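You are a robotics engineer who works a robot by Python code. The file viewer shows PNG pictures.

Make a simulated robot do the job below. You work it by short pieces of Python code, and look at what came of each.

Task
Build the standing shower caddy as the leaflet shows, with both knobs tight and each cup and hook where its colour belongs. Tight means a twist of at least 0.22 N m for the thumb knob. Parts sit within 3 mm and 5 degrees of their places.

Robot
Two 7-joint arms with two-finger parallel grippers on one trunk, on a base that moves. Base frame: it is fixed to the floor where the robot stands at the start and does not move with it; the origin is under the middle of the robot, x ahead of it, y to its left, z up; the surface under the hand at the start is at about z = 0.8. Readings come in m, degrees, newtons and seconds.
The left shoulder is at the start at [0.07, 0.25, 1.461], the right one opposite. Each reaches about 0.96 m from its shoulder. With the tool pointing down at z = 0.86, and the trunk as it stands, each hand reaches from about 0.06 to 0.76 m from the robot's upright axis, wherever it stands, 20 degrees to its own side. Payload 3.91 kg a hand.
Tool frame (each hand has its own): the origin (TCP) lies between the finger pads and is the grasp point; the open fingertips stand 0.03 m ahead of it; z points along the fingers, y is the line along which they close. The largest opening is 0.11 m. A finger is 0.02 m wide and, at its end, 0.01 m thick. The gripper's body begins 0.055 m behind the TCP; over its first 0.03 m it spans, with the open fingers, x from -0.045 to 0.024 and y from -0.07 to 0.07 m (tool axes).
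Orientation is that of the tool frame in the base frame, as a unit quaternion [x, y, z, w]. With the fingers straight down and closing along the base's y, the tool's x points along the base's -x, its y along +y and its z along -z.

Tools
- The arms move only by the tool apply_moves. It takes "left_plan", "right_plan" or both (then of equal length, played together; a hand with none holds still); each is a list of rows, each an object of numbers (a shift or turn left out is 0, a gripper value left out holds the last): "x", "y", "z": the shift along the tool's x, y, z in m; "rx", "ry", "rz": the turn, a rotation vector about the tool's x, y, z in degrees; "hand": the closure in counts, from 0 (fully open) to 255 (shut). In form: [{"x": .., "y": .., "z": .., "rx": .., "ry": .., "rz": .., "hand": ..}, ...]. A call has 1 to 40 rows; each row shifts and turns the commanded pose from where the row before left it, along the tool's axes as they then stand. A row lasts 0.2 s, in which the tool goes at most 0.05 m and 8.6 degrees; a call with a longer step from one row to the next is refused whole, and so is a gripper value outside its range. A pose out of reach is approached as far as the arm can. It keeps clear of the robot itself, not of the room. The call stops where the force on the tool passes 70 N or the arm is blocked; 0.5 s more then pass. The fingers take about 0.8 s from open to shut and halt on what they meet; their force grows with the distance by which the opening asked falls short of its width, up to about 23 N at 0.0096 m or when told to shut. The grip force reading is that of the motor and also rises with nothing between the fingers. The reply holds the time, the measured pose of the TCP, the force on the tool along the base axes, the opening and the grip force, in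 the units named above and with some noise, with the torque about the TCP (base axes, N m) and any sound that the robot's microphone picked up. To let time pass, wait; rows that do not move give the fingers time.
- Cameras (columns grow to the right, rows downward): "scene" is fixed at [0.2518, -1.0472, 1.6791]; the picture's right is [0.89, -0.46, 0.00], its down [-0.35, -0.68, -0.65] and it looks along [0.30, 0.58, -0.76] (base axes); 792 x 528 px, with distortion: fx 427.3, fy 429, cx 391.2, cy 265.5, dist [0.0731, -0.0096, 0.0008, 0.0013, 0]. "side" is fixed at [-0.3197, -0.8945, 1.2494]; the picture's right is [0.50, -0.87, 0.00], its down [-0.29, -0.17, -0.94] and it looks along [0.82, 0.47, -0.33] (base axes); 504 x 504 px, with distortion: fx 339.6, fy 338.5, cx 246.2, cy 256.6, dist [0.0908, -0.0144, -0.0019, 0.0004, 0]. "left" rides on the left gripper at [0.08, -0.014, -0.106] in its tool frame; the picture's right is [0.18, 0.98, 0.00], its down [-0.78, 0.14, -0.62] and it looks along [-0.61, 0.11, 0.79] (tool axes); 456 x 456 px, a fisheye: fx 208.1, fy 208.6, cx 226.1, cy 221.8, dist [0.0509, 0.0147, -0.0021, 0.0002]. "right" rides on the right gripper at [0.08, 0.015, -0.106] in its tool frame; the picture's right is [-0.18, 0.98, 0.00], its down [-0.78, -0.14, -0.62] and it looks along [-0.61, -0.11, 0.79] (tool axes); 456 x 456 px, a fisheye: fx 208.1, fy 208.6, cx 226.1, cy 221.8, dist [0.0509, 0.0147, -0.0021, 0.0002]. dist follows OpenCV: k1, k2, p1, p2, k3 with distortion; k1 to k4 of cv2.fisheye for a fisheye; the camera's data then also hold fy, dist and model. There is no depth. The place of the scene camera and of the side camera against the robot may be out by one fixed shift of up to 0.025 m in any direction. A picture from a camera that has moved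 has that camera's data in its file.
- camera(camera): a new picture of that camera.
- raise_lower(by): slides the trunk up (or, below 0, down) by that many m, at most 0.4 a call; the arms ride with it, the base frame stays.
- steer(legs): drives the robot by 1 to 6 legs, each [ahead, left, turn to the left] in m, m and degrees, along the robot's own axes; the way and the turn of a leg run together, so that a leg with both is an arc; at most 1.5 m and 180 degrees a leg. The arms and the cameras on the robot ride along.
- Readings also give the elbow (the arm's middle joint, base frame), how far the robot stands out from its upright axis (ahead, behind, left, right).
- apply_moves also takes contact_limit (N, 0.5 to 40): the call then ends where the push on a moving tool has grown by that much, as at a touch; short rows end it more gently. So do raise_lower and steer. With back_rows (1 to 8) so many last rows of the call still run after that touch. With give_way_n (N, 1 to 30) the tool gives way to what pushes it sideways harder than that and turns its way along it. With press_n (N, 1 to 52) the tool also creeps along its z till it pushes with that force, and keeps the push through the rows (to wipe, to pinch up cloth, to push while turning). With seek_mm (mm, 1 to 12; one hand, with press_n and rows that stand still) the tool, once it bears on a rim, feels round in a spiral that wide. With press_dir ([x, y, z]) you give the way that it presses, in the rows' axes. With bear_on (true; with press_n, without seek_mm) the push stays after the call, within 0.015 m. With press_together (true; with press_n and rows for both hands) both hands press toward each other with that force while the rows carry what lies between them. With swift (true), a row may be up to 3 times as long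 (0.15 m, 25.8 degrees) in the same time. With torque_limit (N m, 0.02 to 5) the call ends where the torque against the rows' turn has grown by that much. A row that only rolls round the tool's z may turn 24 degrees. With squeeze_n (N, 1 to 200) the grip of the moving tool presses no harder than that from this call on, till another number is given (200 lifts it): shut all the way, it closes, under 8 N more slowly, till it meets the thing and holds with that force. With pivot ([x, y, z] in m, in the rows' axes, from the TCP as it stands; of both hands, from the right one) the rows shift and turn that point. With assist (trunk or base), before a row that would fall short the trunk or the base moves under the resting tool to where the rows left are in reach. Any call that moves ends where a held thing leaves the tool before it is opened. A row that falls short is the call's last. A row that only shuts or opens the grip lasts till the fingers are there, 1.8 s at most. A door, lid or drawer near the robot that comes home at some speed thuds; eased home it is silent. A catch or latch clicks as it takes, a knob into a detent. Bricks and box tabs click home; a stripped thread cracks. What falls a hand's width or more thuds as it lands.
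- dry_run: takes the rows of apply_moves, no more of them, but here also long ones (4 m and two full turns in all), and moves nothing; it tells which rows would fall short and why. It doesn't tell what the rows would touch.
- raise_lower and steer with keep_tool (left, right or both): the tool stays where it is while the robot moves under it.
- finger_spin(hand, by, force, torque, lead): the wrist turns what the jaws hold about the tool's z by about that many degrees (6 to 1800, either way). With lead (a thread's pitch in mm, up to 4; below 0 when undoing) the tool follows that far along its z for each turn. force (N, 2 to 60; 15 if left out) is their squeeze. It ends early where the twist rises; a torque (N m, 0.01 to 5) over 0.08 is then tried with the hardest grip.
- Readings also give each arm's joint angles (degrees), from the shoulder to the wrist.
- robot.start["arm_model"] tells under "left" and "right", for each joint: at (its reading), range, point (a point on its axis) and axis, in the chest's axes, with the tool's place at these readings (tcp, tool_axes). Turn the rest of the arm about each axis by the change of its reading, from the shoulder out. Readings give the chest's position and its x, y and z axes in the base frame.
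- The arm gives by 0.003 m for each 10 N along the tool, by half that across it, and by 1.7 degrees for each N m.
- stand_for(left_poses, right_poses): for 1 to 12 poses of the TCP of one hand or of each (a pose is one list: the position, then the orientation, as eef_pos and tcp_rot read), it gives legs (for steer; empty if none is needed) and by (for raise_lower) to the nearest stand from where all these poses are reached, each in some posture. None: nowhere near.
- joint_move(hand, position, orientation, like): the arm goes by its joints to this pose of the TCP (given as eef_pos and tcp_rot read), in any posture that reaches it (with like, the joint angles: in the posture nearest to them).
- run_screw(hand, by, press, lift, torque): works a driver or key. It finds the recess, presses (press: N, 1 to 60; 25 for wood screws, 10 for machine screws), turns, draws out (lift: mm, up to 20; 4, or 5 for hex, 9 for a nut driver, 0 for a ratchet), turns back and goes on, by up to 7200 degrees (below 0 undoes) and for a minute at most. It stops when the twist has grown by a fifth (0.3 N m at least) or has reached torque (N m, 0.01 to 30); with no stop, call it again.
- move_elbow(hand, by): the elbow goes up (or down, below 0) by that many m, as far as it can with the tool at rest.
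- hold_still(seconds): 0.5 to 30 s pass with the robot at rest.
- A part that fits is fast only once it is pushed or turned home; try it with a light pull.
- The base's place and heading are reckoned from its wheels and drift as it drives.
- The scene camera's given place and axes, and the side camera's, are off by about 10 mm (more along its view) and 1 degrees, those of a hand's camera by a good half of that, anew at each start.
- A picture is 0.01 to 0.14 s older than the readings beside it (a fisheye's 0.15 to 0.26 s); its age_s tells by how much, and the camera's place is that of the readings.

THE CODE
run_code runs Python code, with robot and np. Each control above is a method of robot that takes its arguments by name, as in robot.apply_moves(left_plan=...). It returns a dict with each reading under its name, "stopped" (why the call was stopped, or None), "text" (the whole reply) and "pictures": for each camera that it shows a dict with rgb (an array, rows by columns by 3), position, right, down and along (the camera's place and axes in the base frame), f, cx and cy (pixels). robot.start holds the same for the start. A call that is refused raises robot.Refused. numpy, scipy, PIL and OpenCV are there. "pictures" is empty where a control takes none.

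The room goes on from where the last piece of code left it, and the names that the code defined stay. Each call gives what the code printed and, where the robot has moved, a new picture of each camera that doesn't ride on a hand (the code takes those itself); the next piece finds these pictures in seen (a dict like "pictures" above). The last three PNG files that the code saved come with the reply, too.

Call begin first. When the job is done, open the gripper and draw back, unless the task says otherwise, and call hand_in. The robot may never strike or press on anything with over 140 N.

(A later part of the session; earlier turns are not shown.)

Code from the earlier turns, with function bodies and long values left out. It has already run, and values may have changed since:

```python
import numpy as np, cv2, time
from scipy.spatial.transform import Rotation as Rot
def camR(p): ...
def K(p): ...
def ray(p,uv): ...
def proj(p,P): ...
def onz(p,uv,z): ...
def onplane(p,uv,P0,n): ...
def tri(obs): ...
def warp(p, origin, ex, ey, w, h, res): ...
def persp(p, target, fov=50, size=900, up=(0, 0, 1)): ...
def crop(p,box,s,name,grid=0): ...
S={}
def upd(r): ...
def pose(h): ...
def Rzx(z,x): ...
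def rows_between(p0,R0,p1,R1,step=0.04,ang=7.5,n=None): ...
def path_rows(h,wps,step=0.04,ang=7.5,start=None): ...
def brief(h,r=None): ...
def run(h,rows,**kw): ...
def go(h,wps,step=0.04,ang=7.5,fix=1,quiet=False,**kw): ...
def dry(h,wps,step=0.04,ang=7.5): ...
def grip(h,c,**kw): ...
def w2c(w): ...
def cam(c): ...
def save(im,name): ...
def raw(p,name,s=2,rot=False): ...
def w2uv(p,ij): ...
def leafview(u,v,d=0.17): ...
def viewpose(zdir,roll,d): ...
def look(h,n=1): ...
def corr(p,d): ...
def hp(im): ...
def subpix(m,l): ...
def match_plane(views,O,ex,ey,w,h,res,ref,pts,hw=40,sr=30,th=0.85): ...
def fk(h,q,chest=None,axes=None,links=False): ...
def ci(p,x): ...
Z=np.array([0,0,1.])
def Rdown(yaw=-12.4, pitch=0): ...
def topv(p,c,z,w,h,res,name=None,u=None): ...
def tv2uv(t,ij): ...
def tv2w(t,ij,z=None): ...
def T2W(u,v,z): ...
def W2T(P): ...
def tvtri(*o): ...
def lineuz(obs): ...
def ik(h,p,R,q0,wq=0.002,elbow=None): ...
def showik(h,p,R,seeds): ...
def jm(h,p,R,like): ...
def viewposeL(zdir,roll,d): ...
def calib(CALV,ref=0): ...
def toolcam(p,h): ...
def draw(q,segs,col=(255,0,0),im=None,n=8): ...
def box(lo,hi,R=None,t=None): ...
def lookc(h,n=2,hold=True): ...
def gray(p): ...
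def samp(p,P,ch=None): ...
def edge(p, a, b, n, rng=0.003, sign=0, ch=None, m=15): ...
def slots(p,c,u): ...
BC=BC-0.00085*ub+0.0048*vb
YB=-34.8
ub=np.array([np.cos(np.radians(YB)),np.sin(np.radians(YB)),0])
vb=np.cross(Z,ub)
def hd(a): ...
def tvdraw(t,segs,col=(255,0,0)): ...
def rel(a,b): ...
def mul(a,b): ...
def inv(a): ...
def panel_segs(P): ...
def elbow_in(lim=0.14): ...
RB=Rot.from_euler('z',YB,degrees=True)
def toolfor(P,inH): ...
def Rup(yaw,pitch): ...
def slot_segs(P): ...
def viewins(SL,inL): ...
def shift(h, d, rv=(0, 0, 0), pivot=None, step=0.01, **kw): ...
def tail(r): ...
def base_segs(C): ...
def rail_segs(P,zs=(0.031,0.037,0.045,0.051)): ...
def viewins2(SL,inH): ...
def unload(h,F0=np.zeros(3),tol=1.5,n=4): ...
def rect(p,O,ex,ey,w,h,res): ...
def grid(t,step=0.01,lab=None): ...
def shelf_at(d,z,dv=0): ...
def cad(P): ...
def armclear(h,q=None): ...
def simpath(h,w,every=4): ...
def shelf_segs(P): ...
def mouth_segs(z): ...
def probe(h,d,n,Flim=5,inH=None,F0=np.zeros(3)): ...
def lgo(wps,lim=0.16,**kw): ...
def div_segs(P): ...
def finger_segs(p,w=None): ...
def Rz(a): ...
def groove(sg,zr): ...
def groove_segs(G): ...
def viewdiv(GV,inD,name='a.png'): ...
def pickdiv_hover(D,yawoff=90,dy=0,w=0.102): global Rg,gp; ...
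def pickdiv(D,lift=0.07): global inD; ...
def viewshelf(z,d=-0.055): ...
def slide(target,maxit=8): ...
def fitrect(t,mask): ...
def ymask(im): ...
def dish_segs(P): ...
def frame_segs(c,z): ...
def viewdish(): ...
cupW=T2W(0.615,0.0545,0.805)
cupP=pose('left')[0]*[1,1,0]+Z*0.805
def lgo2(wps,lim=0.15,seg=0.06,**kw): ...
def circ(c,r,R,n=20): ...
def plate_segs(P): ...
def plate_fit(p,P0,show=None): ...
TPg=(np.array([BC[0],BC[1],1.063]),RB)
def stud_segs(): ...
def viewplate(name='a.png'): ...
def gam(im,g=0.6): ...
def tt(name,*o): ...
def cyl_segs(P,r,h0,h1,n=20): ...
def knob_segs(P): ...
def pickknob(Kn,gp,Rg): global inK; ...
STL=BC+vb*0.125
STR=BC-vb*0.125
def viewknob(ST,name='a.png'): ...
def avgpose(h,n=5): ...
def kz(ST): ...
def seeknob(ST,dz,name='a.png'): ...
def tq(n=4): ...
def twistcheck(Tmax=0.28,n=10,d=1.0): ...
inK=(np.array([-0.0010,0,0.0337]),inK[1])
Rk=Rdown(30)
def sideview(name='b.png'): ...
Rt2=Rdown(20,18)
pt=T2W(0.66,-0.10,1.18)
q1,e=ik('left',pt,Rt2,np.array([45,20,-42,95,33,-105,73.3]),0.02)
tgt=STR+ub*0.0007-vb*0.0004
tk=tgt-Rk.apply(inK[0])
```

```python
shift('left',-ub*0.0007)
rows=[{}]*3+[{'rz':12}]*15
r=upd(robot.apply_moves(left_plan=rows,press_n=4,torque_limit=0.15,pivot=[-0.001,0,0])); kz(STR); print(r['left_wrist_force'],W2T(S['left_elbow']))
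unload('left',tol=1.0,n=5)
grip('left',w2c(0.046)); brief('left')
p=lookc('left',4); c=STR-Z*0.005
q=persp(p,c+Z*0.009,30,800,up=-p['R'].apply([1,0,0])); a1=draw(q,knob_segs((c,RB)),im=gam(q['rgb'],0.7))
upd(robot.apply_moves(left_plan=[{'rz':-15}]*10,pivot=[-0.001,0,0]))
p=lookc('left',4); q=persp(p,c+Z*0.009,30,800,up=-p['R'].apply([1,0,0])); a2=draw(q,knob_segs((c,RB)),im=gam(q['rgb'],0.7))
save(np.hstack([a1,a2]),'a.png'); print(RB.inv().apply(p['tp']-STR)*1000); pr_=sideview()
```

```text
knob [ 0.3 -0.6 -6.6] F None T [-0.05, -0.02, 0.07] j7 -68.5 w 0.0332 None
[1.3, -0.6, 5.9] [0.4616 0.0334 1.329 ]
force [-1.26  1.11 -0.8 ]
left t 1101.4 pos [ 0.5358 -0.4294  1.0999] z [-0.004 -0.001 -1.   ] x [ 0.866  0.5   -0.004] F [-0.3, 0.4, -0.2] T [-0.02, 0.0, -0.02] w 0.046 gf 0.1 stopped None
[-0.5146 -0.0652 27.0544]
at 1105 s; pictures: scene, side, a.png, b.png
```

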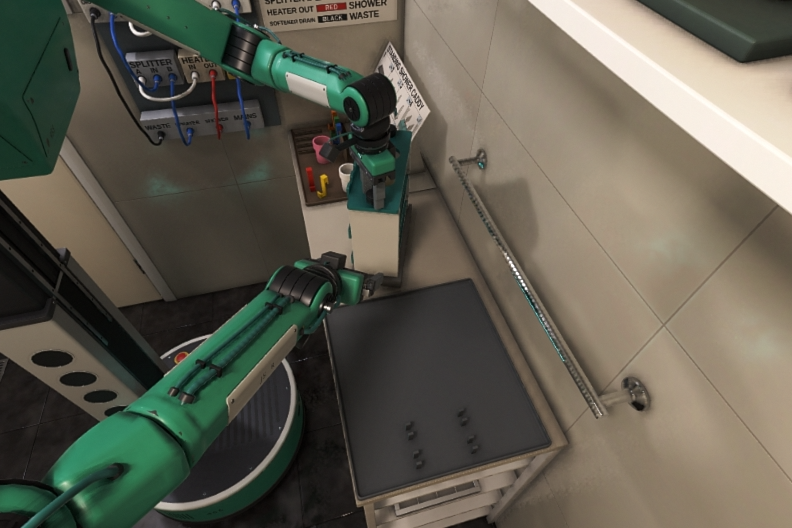

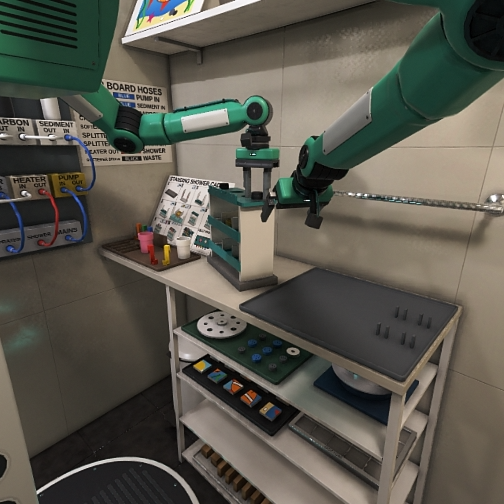

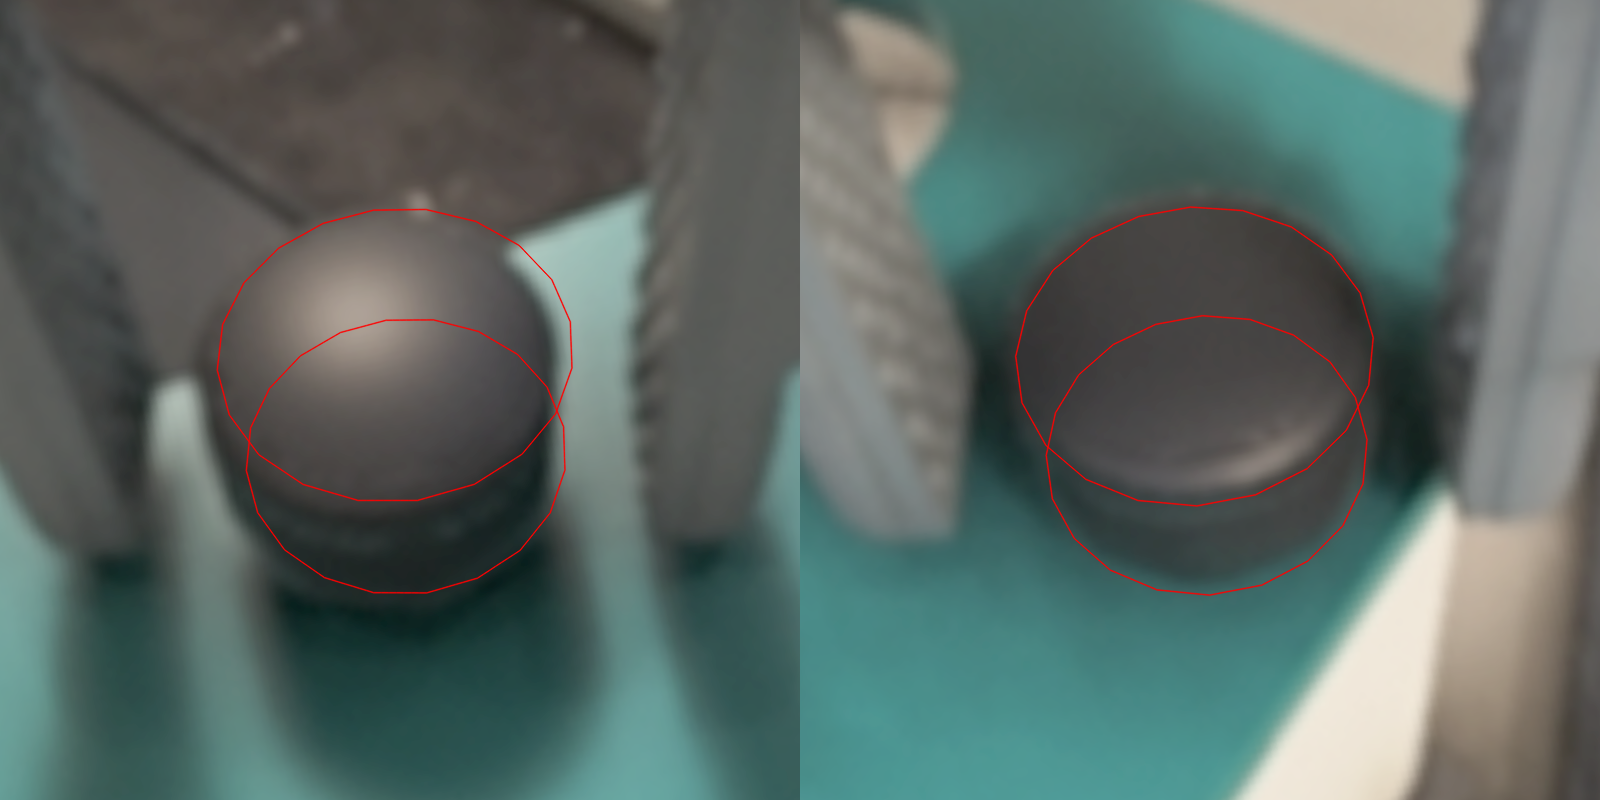

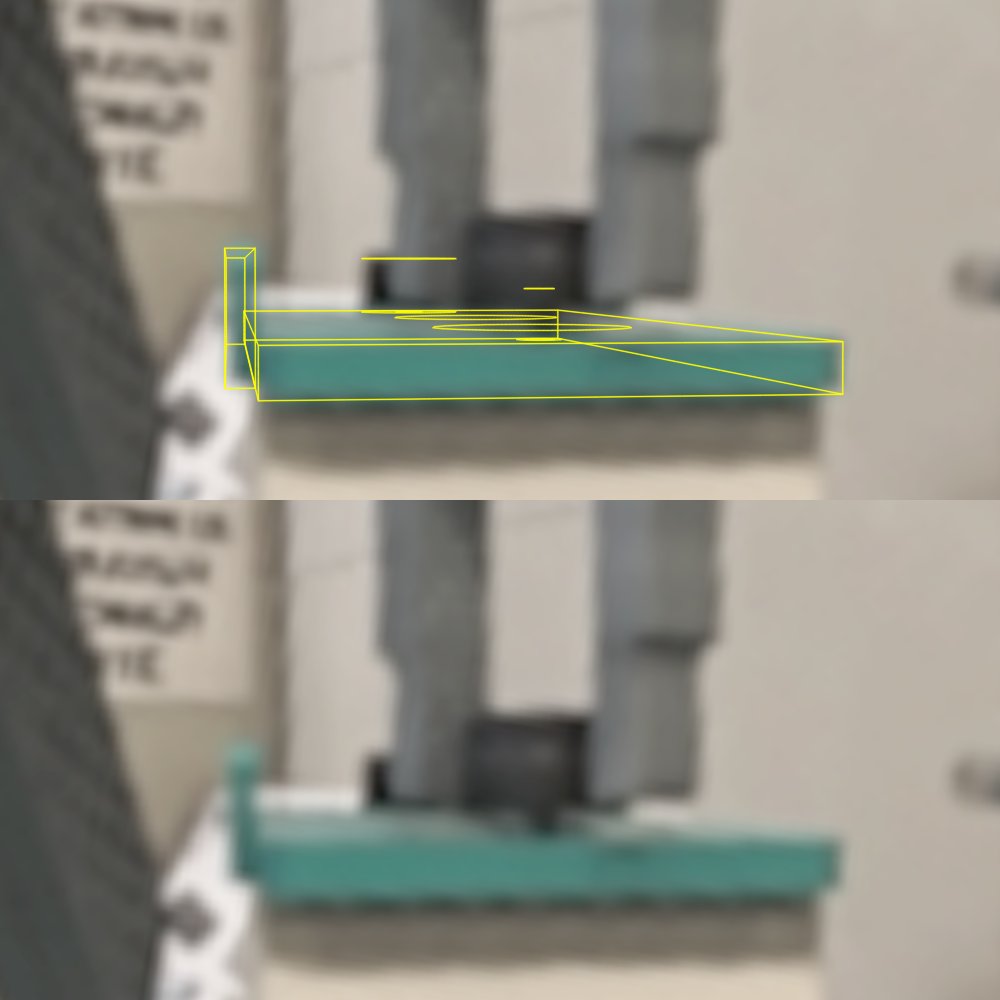

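```python
shift('left',ub*0.0017+vb*0.0004+Z*0.001)
r=upd(robot.finger_spin(hand='left',by=1620,force=15,torque=0.30,lead=1.0)); kz(STR); print(r['text'][-200:])
seeknob(STR,-0.010); pr_=sideview()
```

```text
knob [-1.3 -1.  -8.1] F None T [-0.02, -0.01, -0.04] j7 -149.9 w 0.0513 None
out: [0.681, 0.29, 0.381, 0.679]
chest position: [-0.0251, -0.2829, 1.4892]
chest axes: [[0.9767, -0.2146, -0.0036], [0.2146, 0.9767, 0.0014], [0.0032, -0.0021, 1.0]]
fingers rolled: 1130.0
strokes: 7
at 1166 s; pictures: scene, side, a.png, b.png
```

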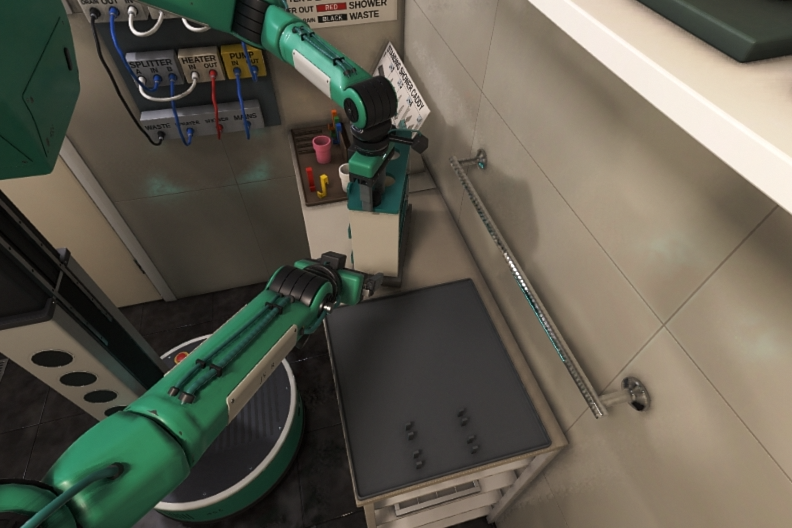

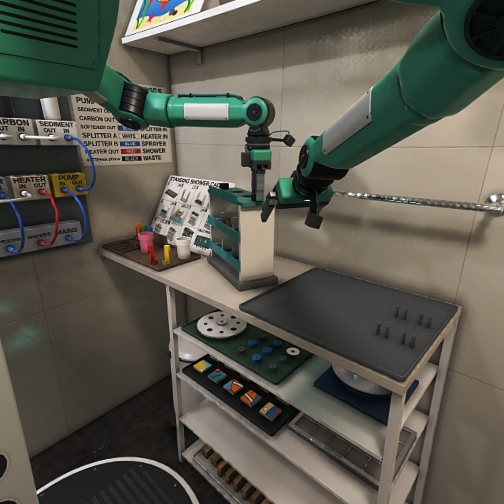

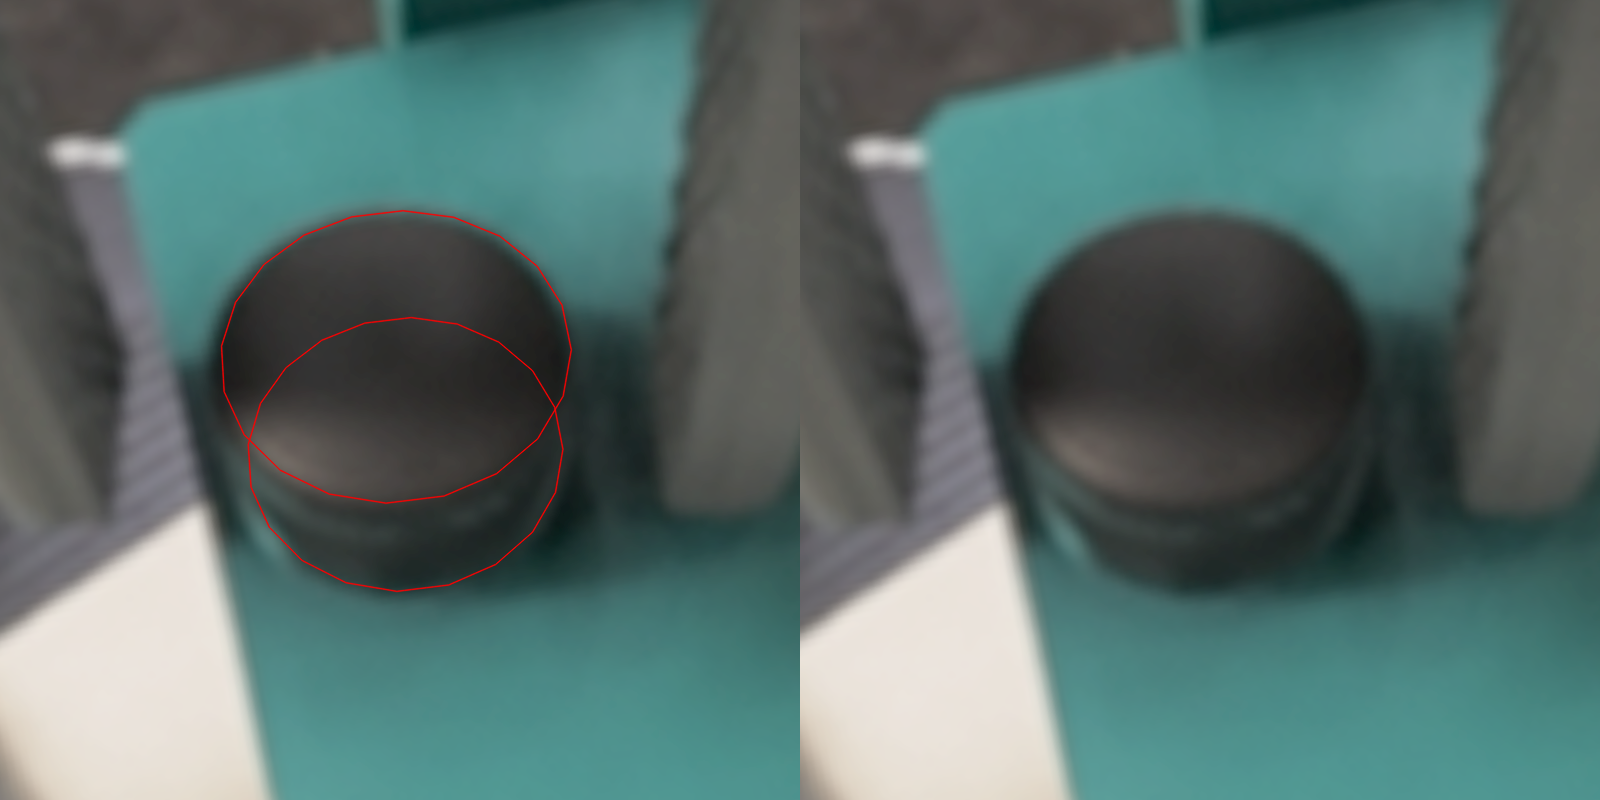

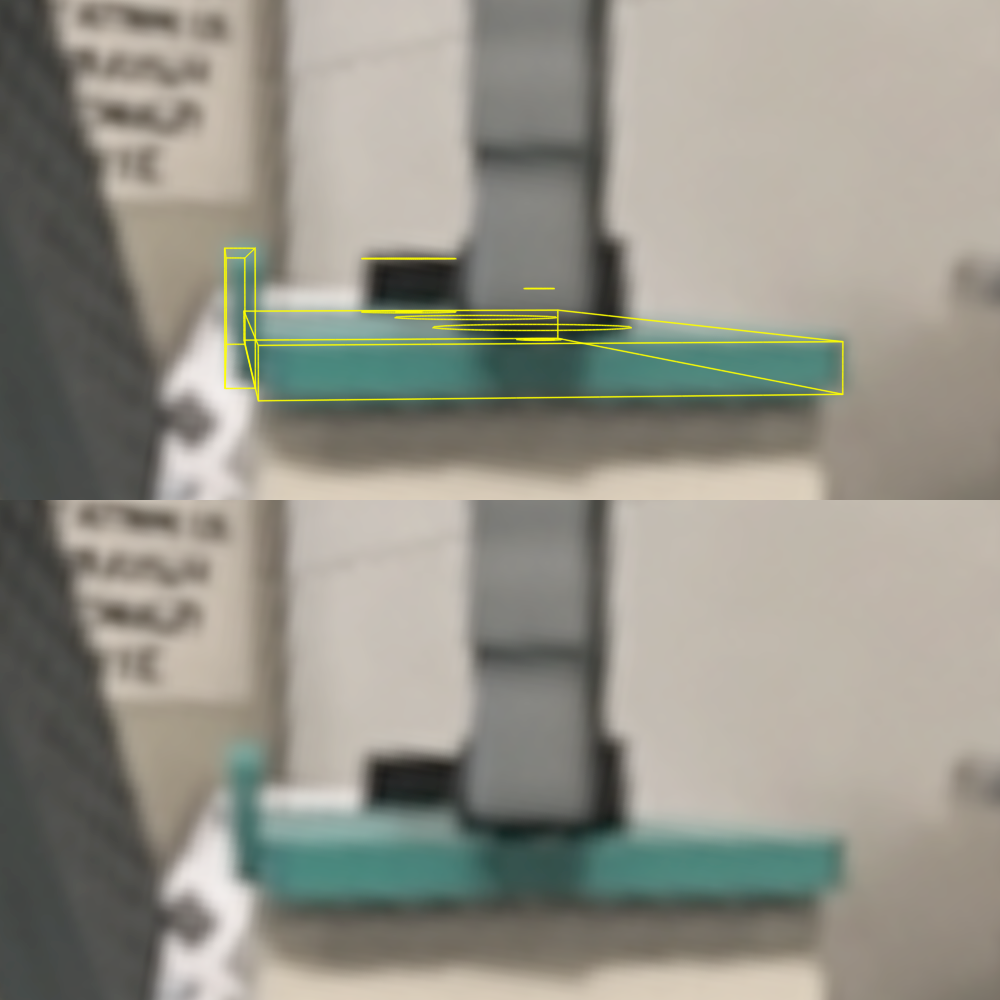

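```python
r=upd(robot.finger_spin(hand='left',by=540,force=15,torque=0.30,lead=1.0)); kz(STR); print(r['text'][-200:])
seeknob(STR,-0.010); pr_=sideview()
```

```text
knob [-1.3 -1.6 -8.5] F None T [0.01, -0.01, -0.01] j7 -94.1 w 0.0509 the twist at the wrist rose to the torque asked for
0.2829, 1.4892]
chest axes: [[0.9767, -0.2146, -0.0035], [0.2146, 0.9767, 0.0014], [0.0031, -0.0021, 1.0]]
fingers rolled: 134.0
strokes: 3
stopped: the twist at the wrist rose to the torque asked for
at 1190 s; pictures: scene, side, a.png, b.png
```

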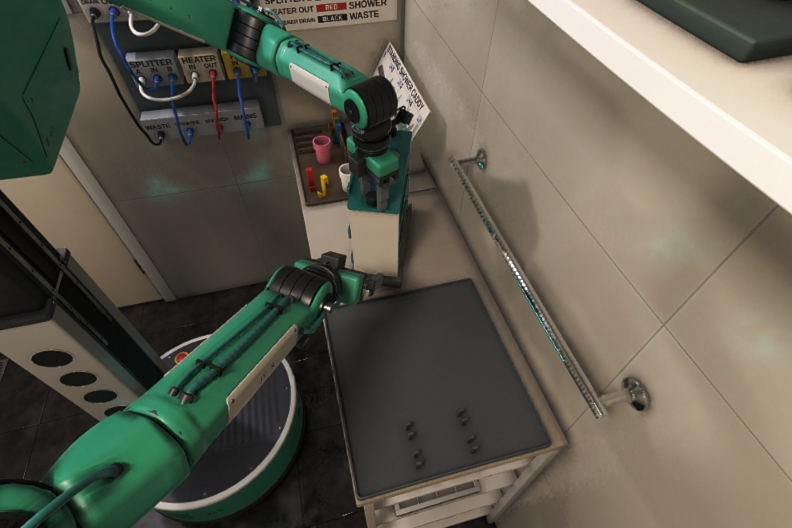

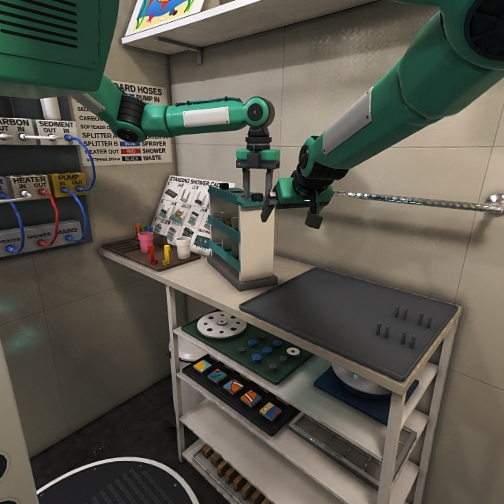

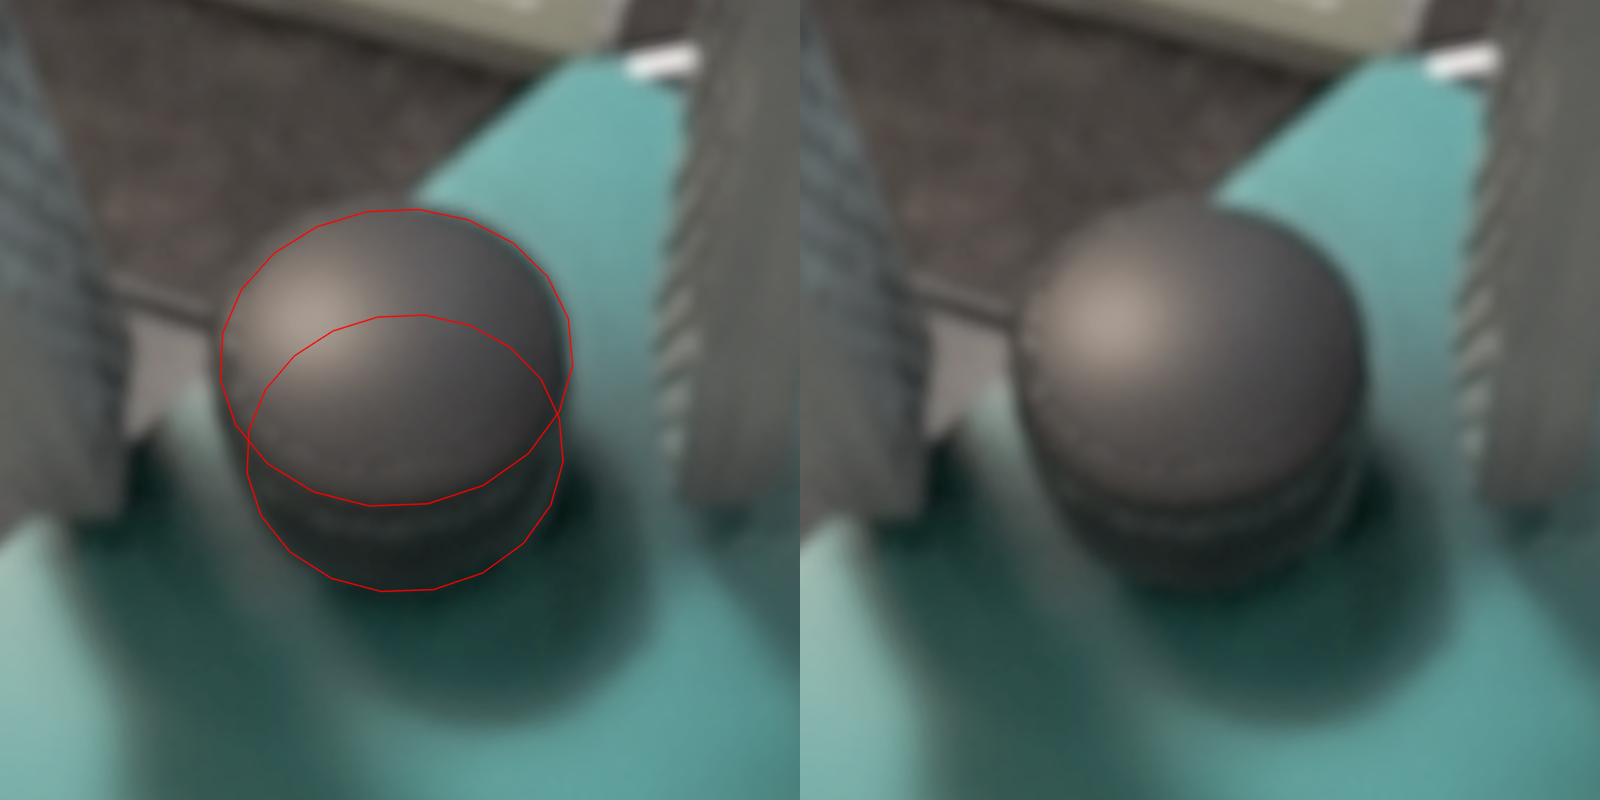

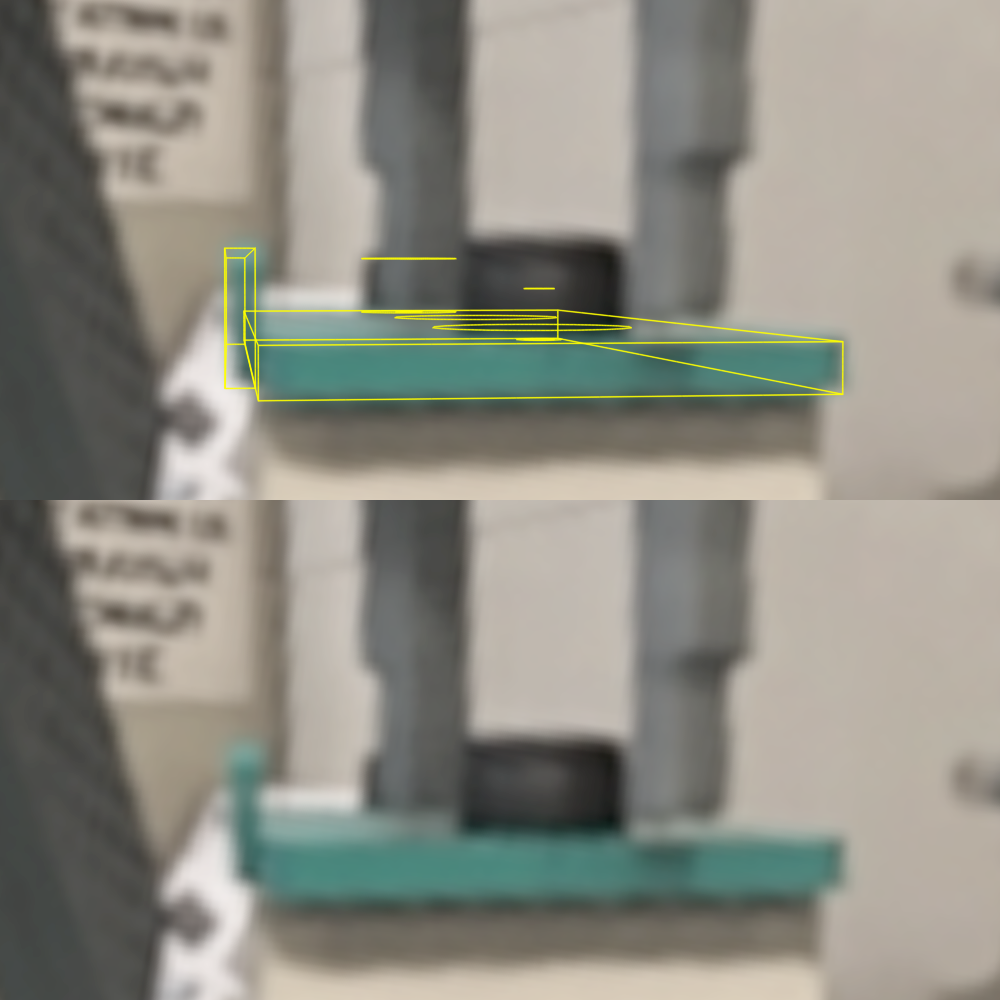

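```python
e=RB.inv().apply(lookc('left',2)['tp']-STR); print(e*1000); shift('left',RB.apply([0.0008-e[0],0-e[1],0]))
twistcheck(Tmax=0.27)
r=shift('left',Z*0.04,step=0.008,contact_limit=3)
upd(robot.apply_moves(left_plan=[{'rz':-12}]*8)); 
c=BC.copy(); c[2]=1.14
go('left',[(c,Rdown(YB))],step=0.025); print(S['left_joint angles'],W2T(S['left_elbow']))
p=lookc('left',5); t,m=plate_fit(p,TPg); t['rgb']=gam(t['rgb'],0.7); pPl=p; save(tvdraw(t,plate_segs(TPg)+knob_segs((STL-Z*0.01,RB))+knob_segs((STR-Z*0.01,RB))),'a.png'); pr_=sideview()
```

```text
[ 0.5934 -0.993  24.6763]
w 0.0323 [0.008 0.01  0.008] [-0.03   0.005 -0.01 ] [ 1.19 -1.57  0.15]
0.7 [-0.044 -0.04   0.299] [ 1.32 -1.84 -0.12]
left t 1203.0 pos [ 0.604  -0.3268  1.1409] z [ 0.001  0.004 -1.   ] x [-0.819  0.574  0.001] F [0.0, 0.2, 0.1] T [-0.01, -0.02, 0.02] w 0.0504 gf 0.0 stopped None
[49.0, 16.1, -50.4, 84.1, 46.3, -105.8, 24.8] [0.4029 0.0674 1.2453]
at 1204 s; pictures: scene, side, a.png, b.png
```

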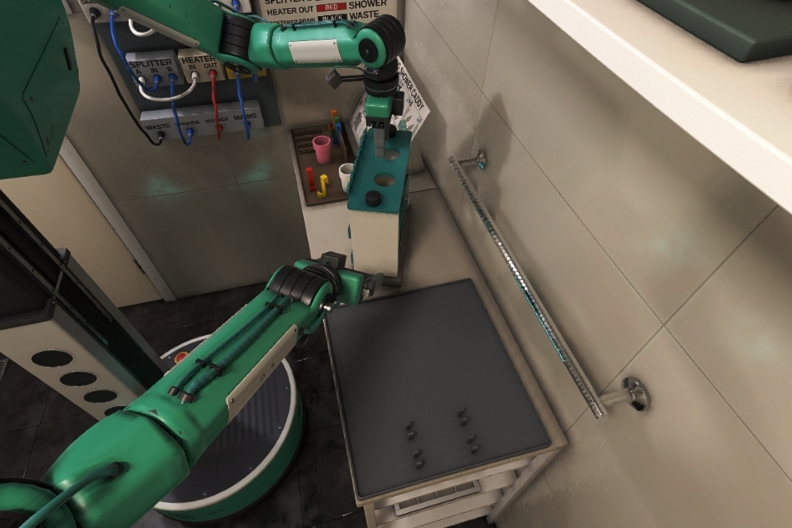

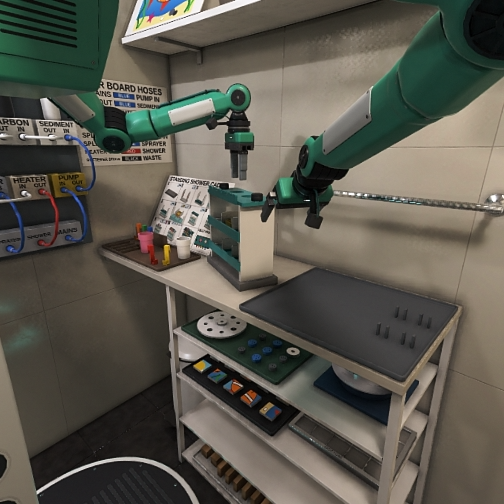

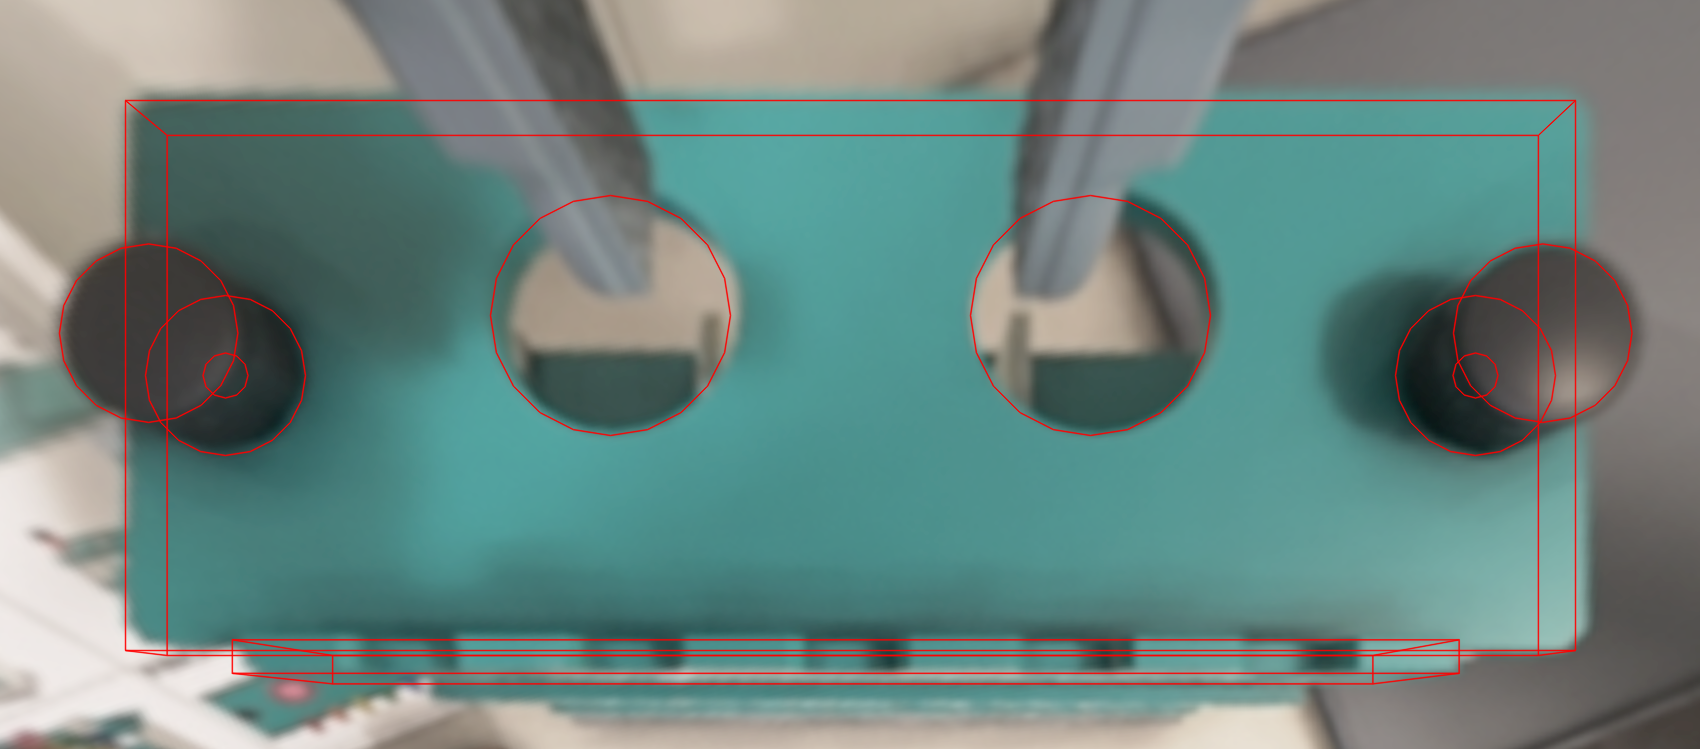

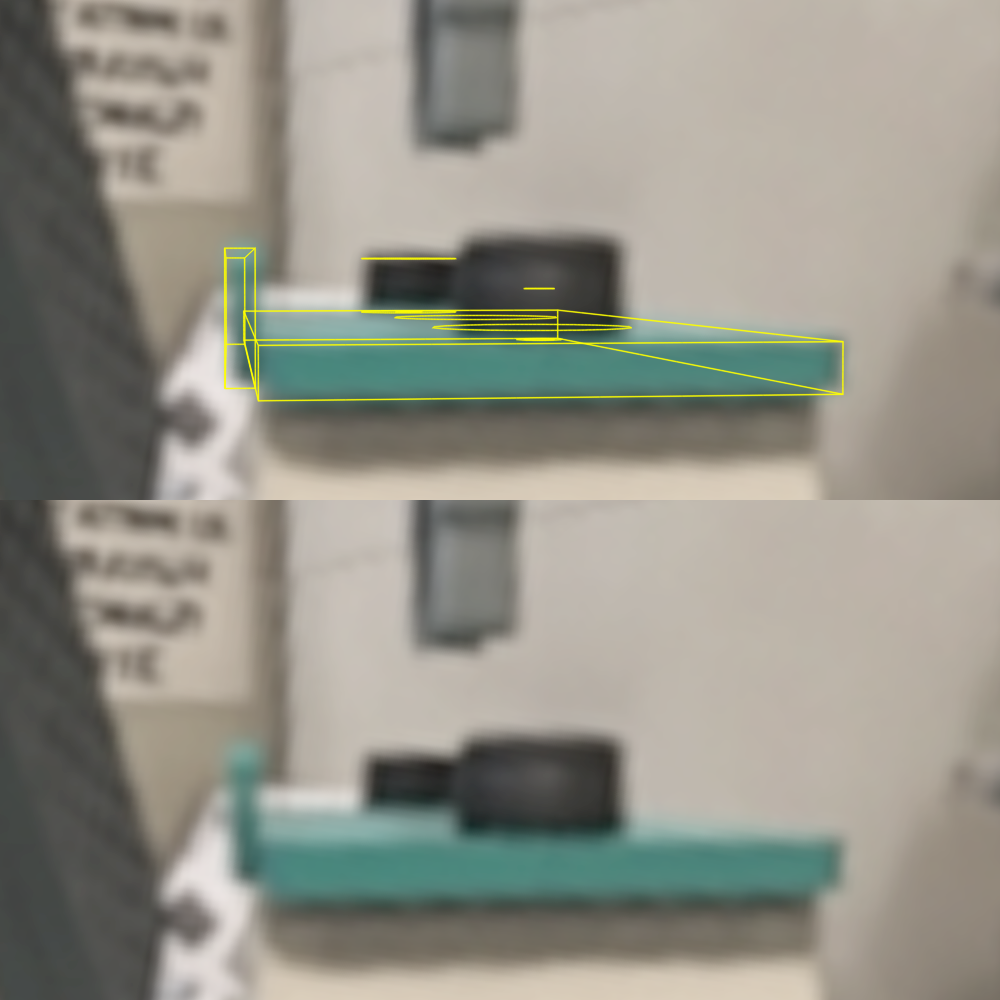

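```python
TPn=(TPg[0]+ub*0.0009-vb*0.0016,RB)
def eside():
    L=W2T(fk('left',np.array(S['left_joint angles']),links=True)); sh,el,wr=L[1],L[3],L[5]
    d=(wr-sh)[:2]; n=np.array([-d[1],d[0]])/np.linalg.norm(d); return float((el-sh)[:2]@n)
def lgo3(wps,lim=0.16,smin=0.05,seg=0.05,**kw):
    for wp in wps:
        p0,R0=pose('left'); R1=wp[1] if wp[1] is not None else R0
        n=int(max(1,np.ceil(np.linalg.norm(wp[0]-p0)/seg),np.ceil(np.degrees((R0.inv()*R1).magnitude())/15)))
        for i in range(1,n+1):
            f=i/n; tp=p0+(wp[0]-p0)*f; r=go('left',[(tp,R0*Rot.from_rotvec((R0.inv()*R1).as_rotvec()*f))],fix=0,quiet=True,step=kw.get('step',0.03))
            if r['stopped'] or np.linalg.norm(pose('left')[0]-tp)>0.012: print('STOP',r['stopped'],W2T(pose('left')[0]),S['left_joint angles']); return False
            e=W2T(S['left_elbow']); s=eside()
            if e[1]>lim: upd(robot.move_elbow(hand='left',by=-0.02)); print('in',e.round(2),round(s,2),'->',W2T(S['left_elbow']).round(2),round(eside(),2))
            elif 0<s<smin and e[1]<lim-0.07: upd(robot.move_elbow(hand='left',by=0.012)); print('out',e.round(2),round(s,2),'->',W2T(S['left_elbow']).round(2),round(eside(),2))
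    print('L',W2T(pose('left')[0]),S['left_joint angles'],W2T(S['left_elbow']).round(3),round(eside(),3)); return True
print(W2T(fk('left',np.array(S['left_joint angles']),links=True)).round(3),eside(),W2T(cupP),W2T(cupW))
def cup_segs(P): return cyl_segs(P,0.028,0.054,0.076,24)+cyl_segs(P,0.023,0.0,0.054,24)
Cp=(T2W(0.5614,0.2133,0.805),Rz(0)); Rg=Rdown(0)
wl=[(T2W(0.69,0.05,1.15),Rdown(-15,10)),(T2W(0.68,0.08,1.02),Rdown(-10,8)),(T2W(0.60,0.16,0.96),Rdown(-5)),(Cp[0]+Z*0.135,Rg)]
ok=lgo3(wl)
grip('left',w2c(0.075))
p=lookc('left',4); q=persp(p,Cp[0]+Z*0.05,50,1000,up=-p['R'].apply([1,0,0]))
save(draw(q,cup_segs(Cp),(0,0,255),im=gam(q['rgb'],0.8)),'a.png')
```

```text
[[ 0.102 -0.105  1.491]
 [ 0.102 -0.03   1.491]
 [ 0.189  0.004  1.416]
 [ 0.403  0.066  1.246]
 [ 0.494 -0.01   1.265]
 [ 0.657 -0.189  1.333]
 [ 0.658 -0.188  1.278]
 [ 0.658 -0.188  1.143]] 0.17533324602528685 [0.5614 0.2133 0.805 ] [0.615  0.0545 0.805 ]
in [0.36 0.16 1.25] 0.2 -> [0.35 0.14 1.23] 0.18
in [0.34 0.17 1.24] 0.18 -> [0.34 0.15 1.22] 0.16
in [0.32 0.17 1.22] 0.16 -> [0.32 0.14 1.21] 0.14
in [0.25 0.16 1.17] 0.14 -> [0.25 0.13 1.16] 0.11
L [0.562  0.2137 0.9408] [11.9, 28.4, 0.3, 76.5, 27.5, -89.8, 5.9] [0.192 0.158 1.15 ] 0.125
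at 1221 s; pictures: scene, side, a.png
```

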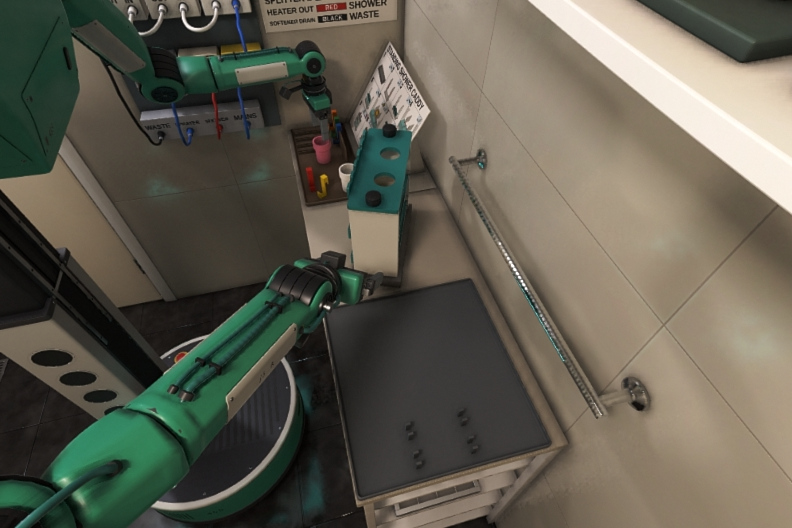

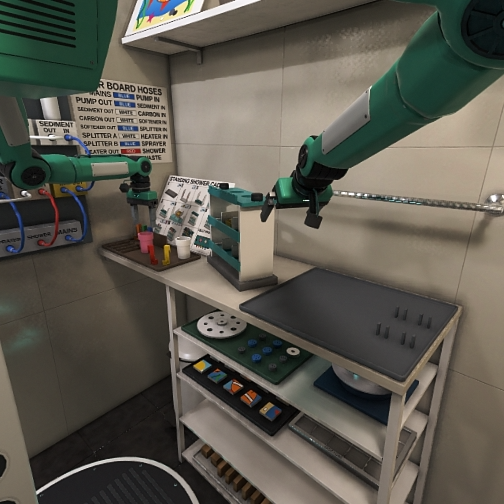

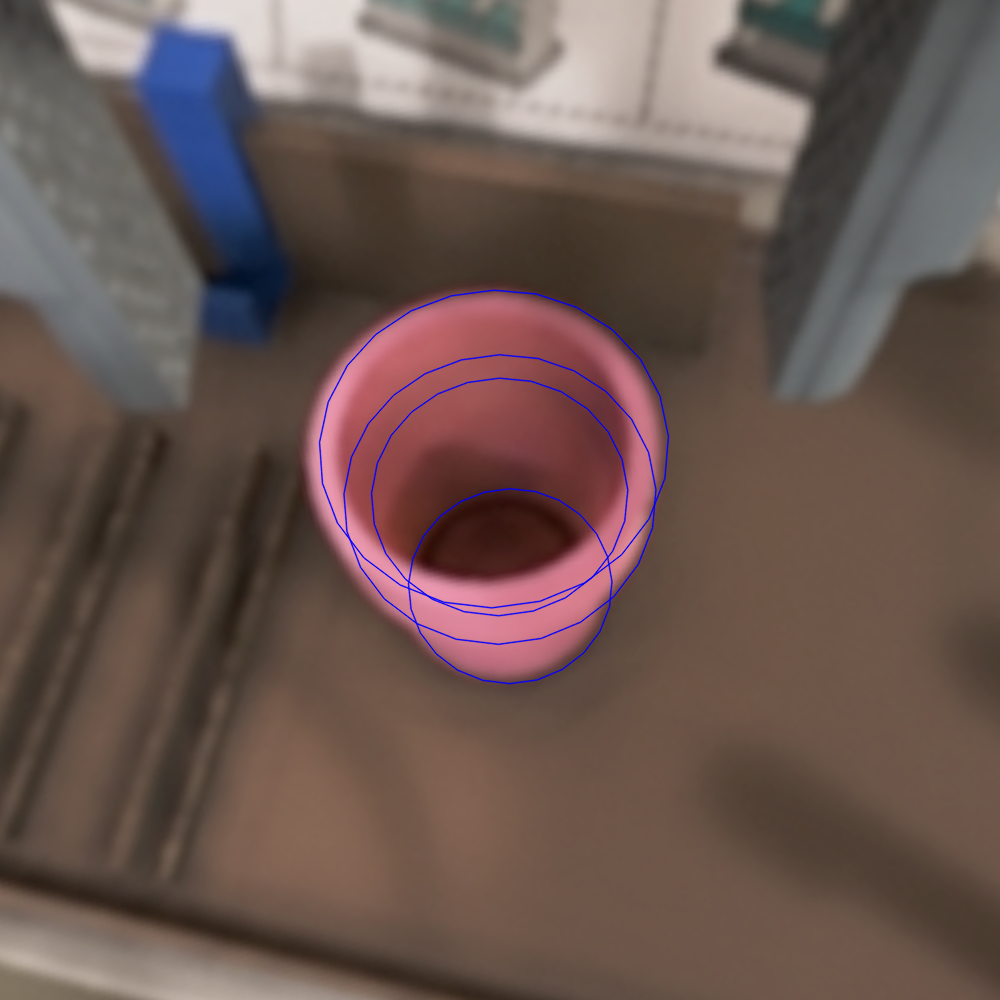

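```python
Cp=(Cp[0]+np.array([0,0.0016,0]),Cp[1])
def pickcup(Cp,Rg):
    global inC
    gp=Cp[0]+Z*0.0885
    go('left',[(gp+Z*0.025,Rg)],step=0.01)
    r=go('left',[(gp,Rg)],step=0.005,contact_limit=2)
    if r['stopped']: return False
    grip('left',255,squeeze_n=12); brief('left')
    G=lookc('left',3); inC=rel((G['tp'],G['R']),Cp); print(inC[0]); inC=(inC[0]*[1,0,1],inC[1])
    r=shift('left',Z*0.03,step=0.006,contact_limit=4); r=shift('left',Z*0.06,step=0.02); brief('left')
    p=lookc('left',4); P=mul((p['tp'],p['R']),inC); q=persp(p,P[0]+Z*0.05,42,900,up=-p['R'].apply([1,0,0]))
    save(np.hstack([draw(q,cup_segs(P),(0,0,255),im=gam(q['rgb'],0.8)),gam(q['rgb'],0.8)]),'a.png'); return True
print(pickcup(Cp,Rg))
```

```text
left t 1222.0 pos [0.5944 0.0887 0.9176] z [-0.006 -0.006 -1.   ] x [-1.    -0.002  0.006] F [0.4, 0.2, 0.7] T [-0.01, 0.0, 0.04] w 0.0755 gf 0.1 stopped None
left t 1224.2 pos [0.5926 0.089  0.8944] z [ 0.006 -0.    -1.   ] x [-1.     0.006 -0.006] F [-0.1, 0.1, -0.4] T [-0.01, -0.01, 0.01] w 0.0755 gf 0.1 stopped None
left t 1225.8 pos [0.5925 0.0901 0.895 ] z [ 0.008  0.002 -1.   ] x [-1.     0.004 -0.008] F [-0.2, -0.6, 1.7] T [0.07, 0.07, 0.02] w 0.0537 gf 10.8 stopped None
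[-0.0007 -0.0008  0.0893]
left t 1229.5 pos [0.5945 0.0882 0.984 ] z [ 0.008 -0.    -1.   ] x [-1.     0.006 -0.008] F [-0.6, 0.0, 0.0] T [0.02, 0.02, 0.0] w 0.0537 gf 11.3 stopped None
True
at 1230 s; pictures: scene, side, a.png
```

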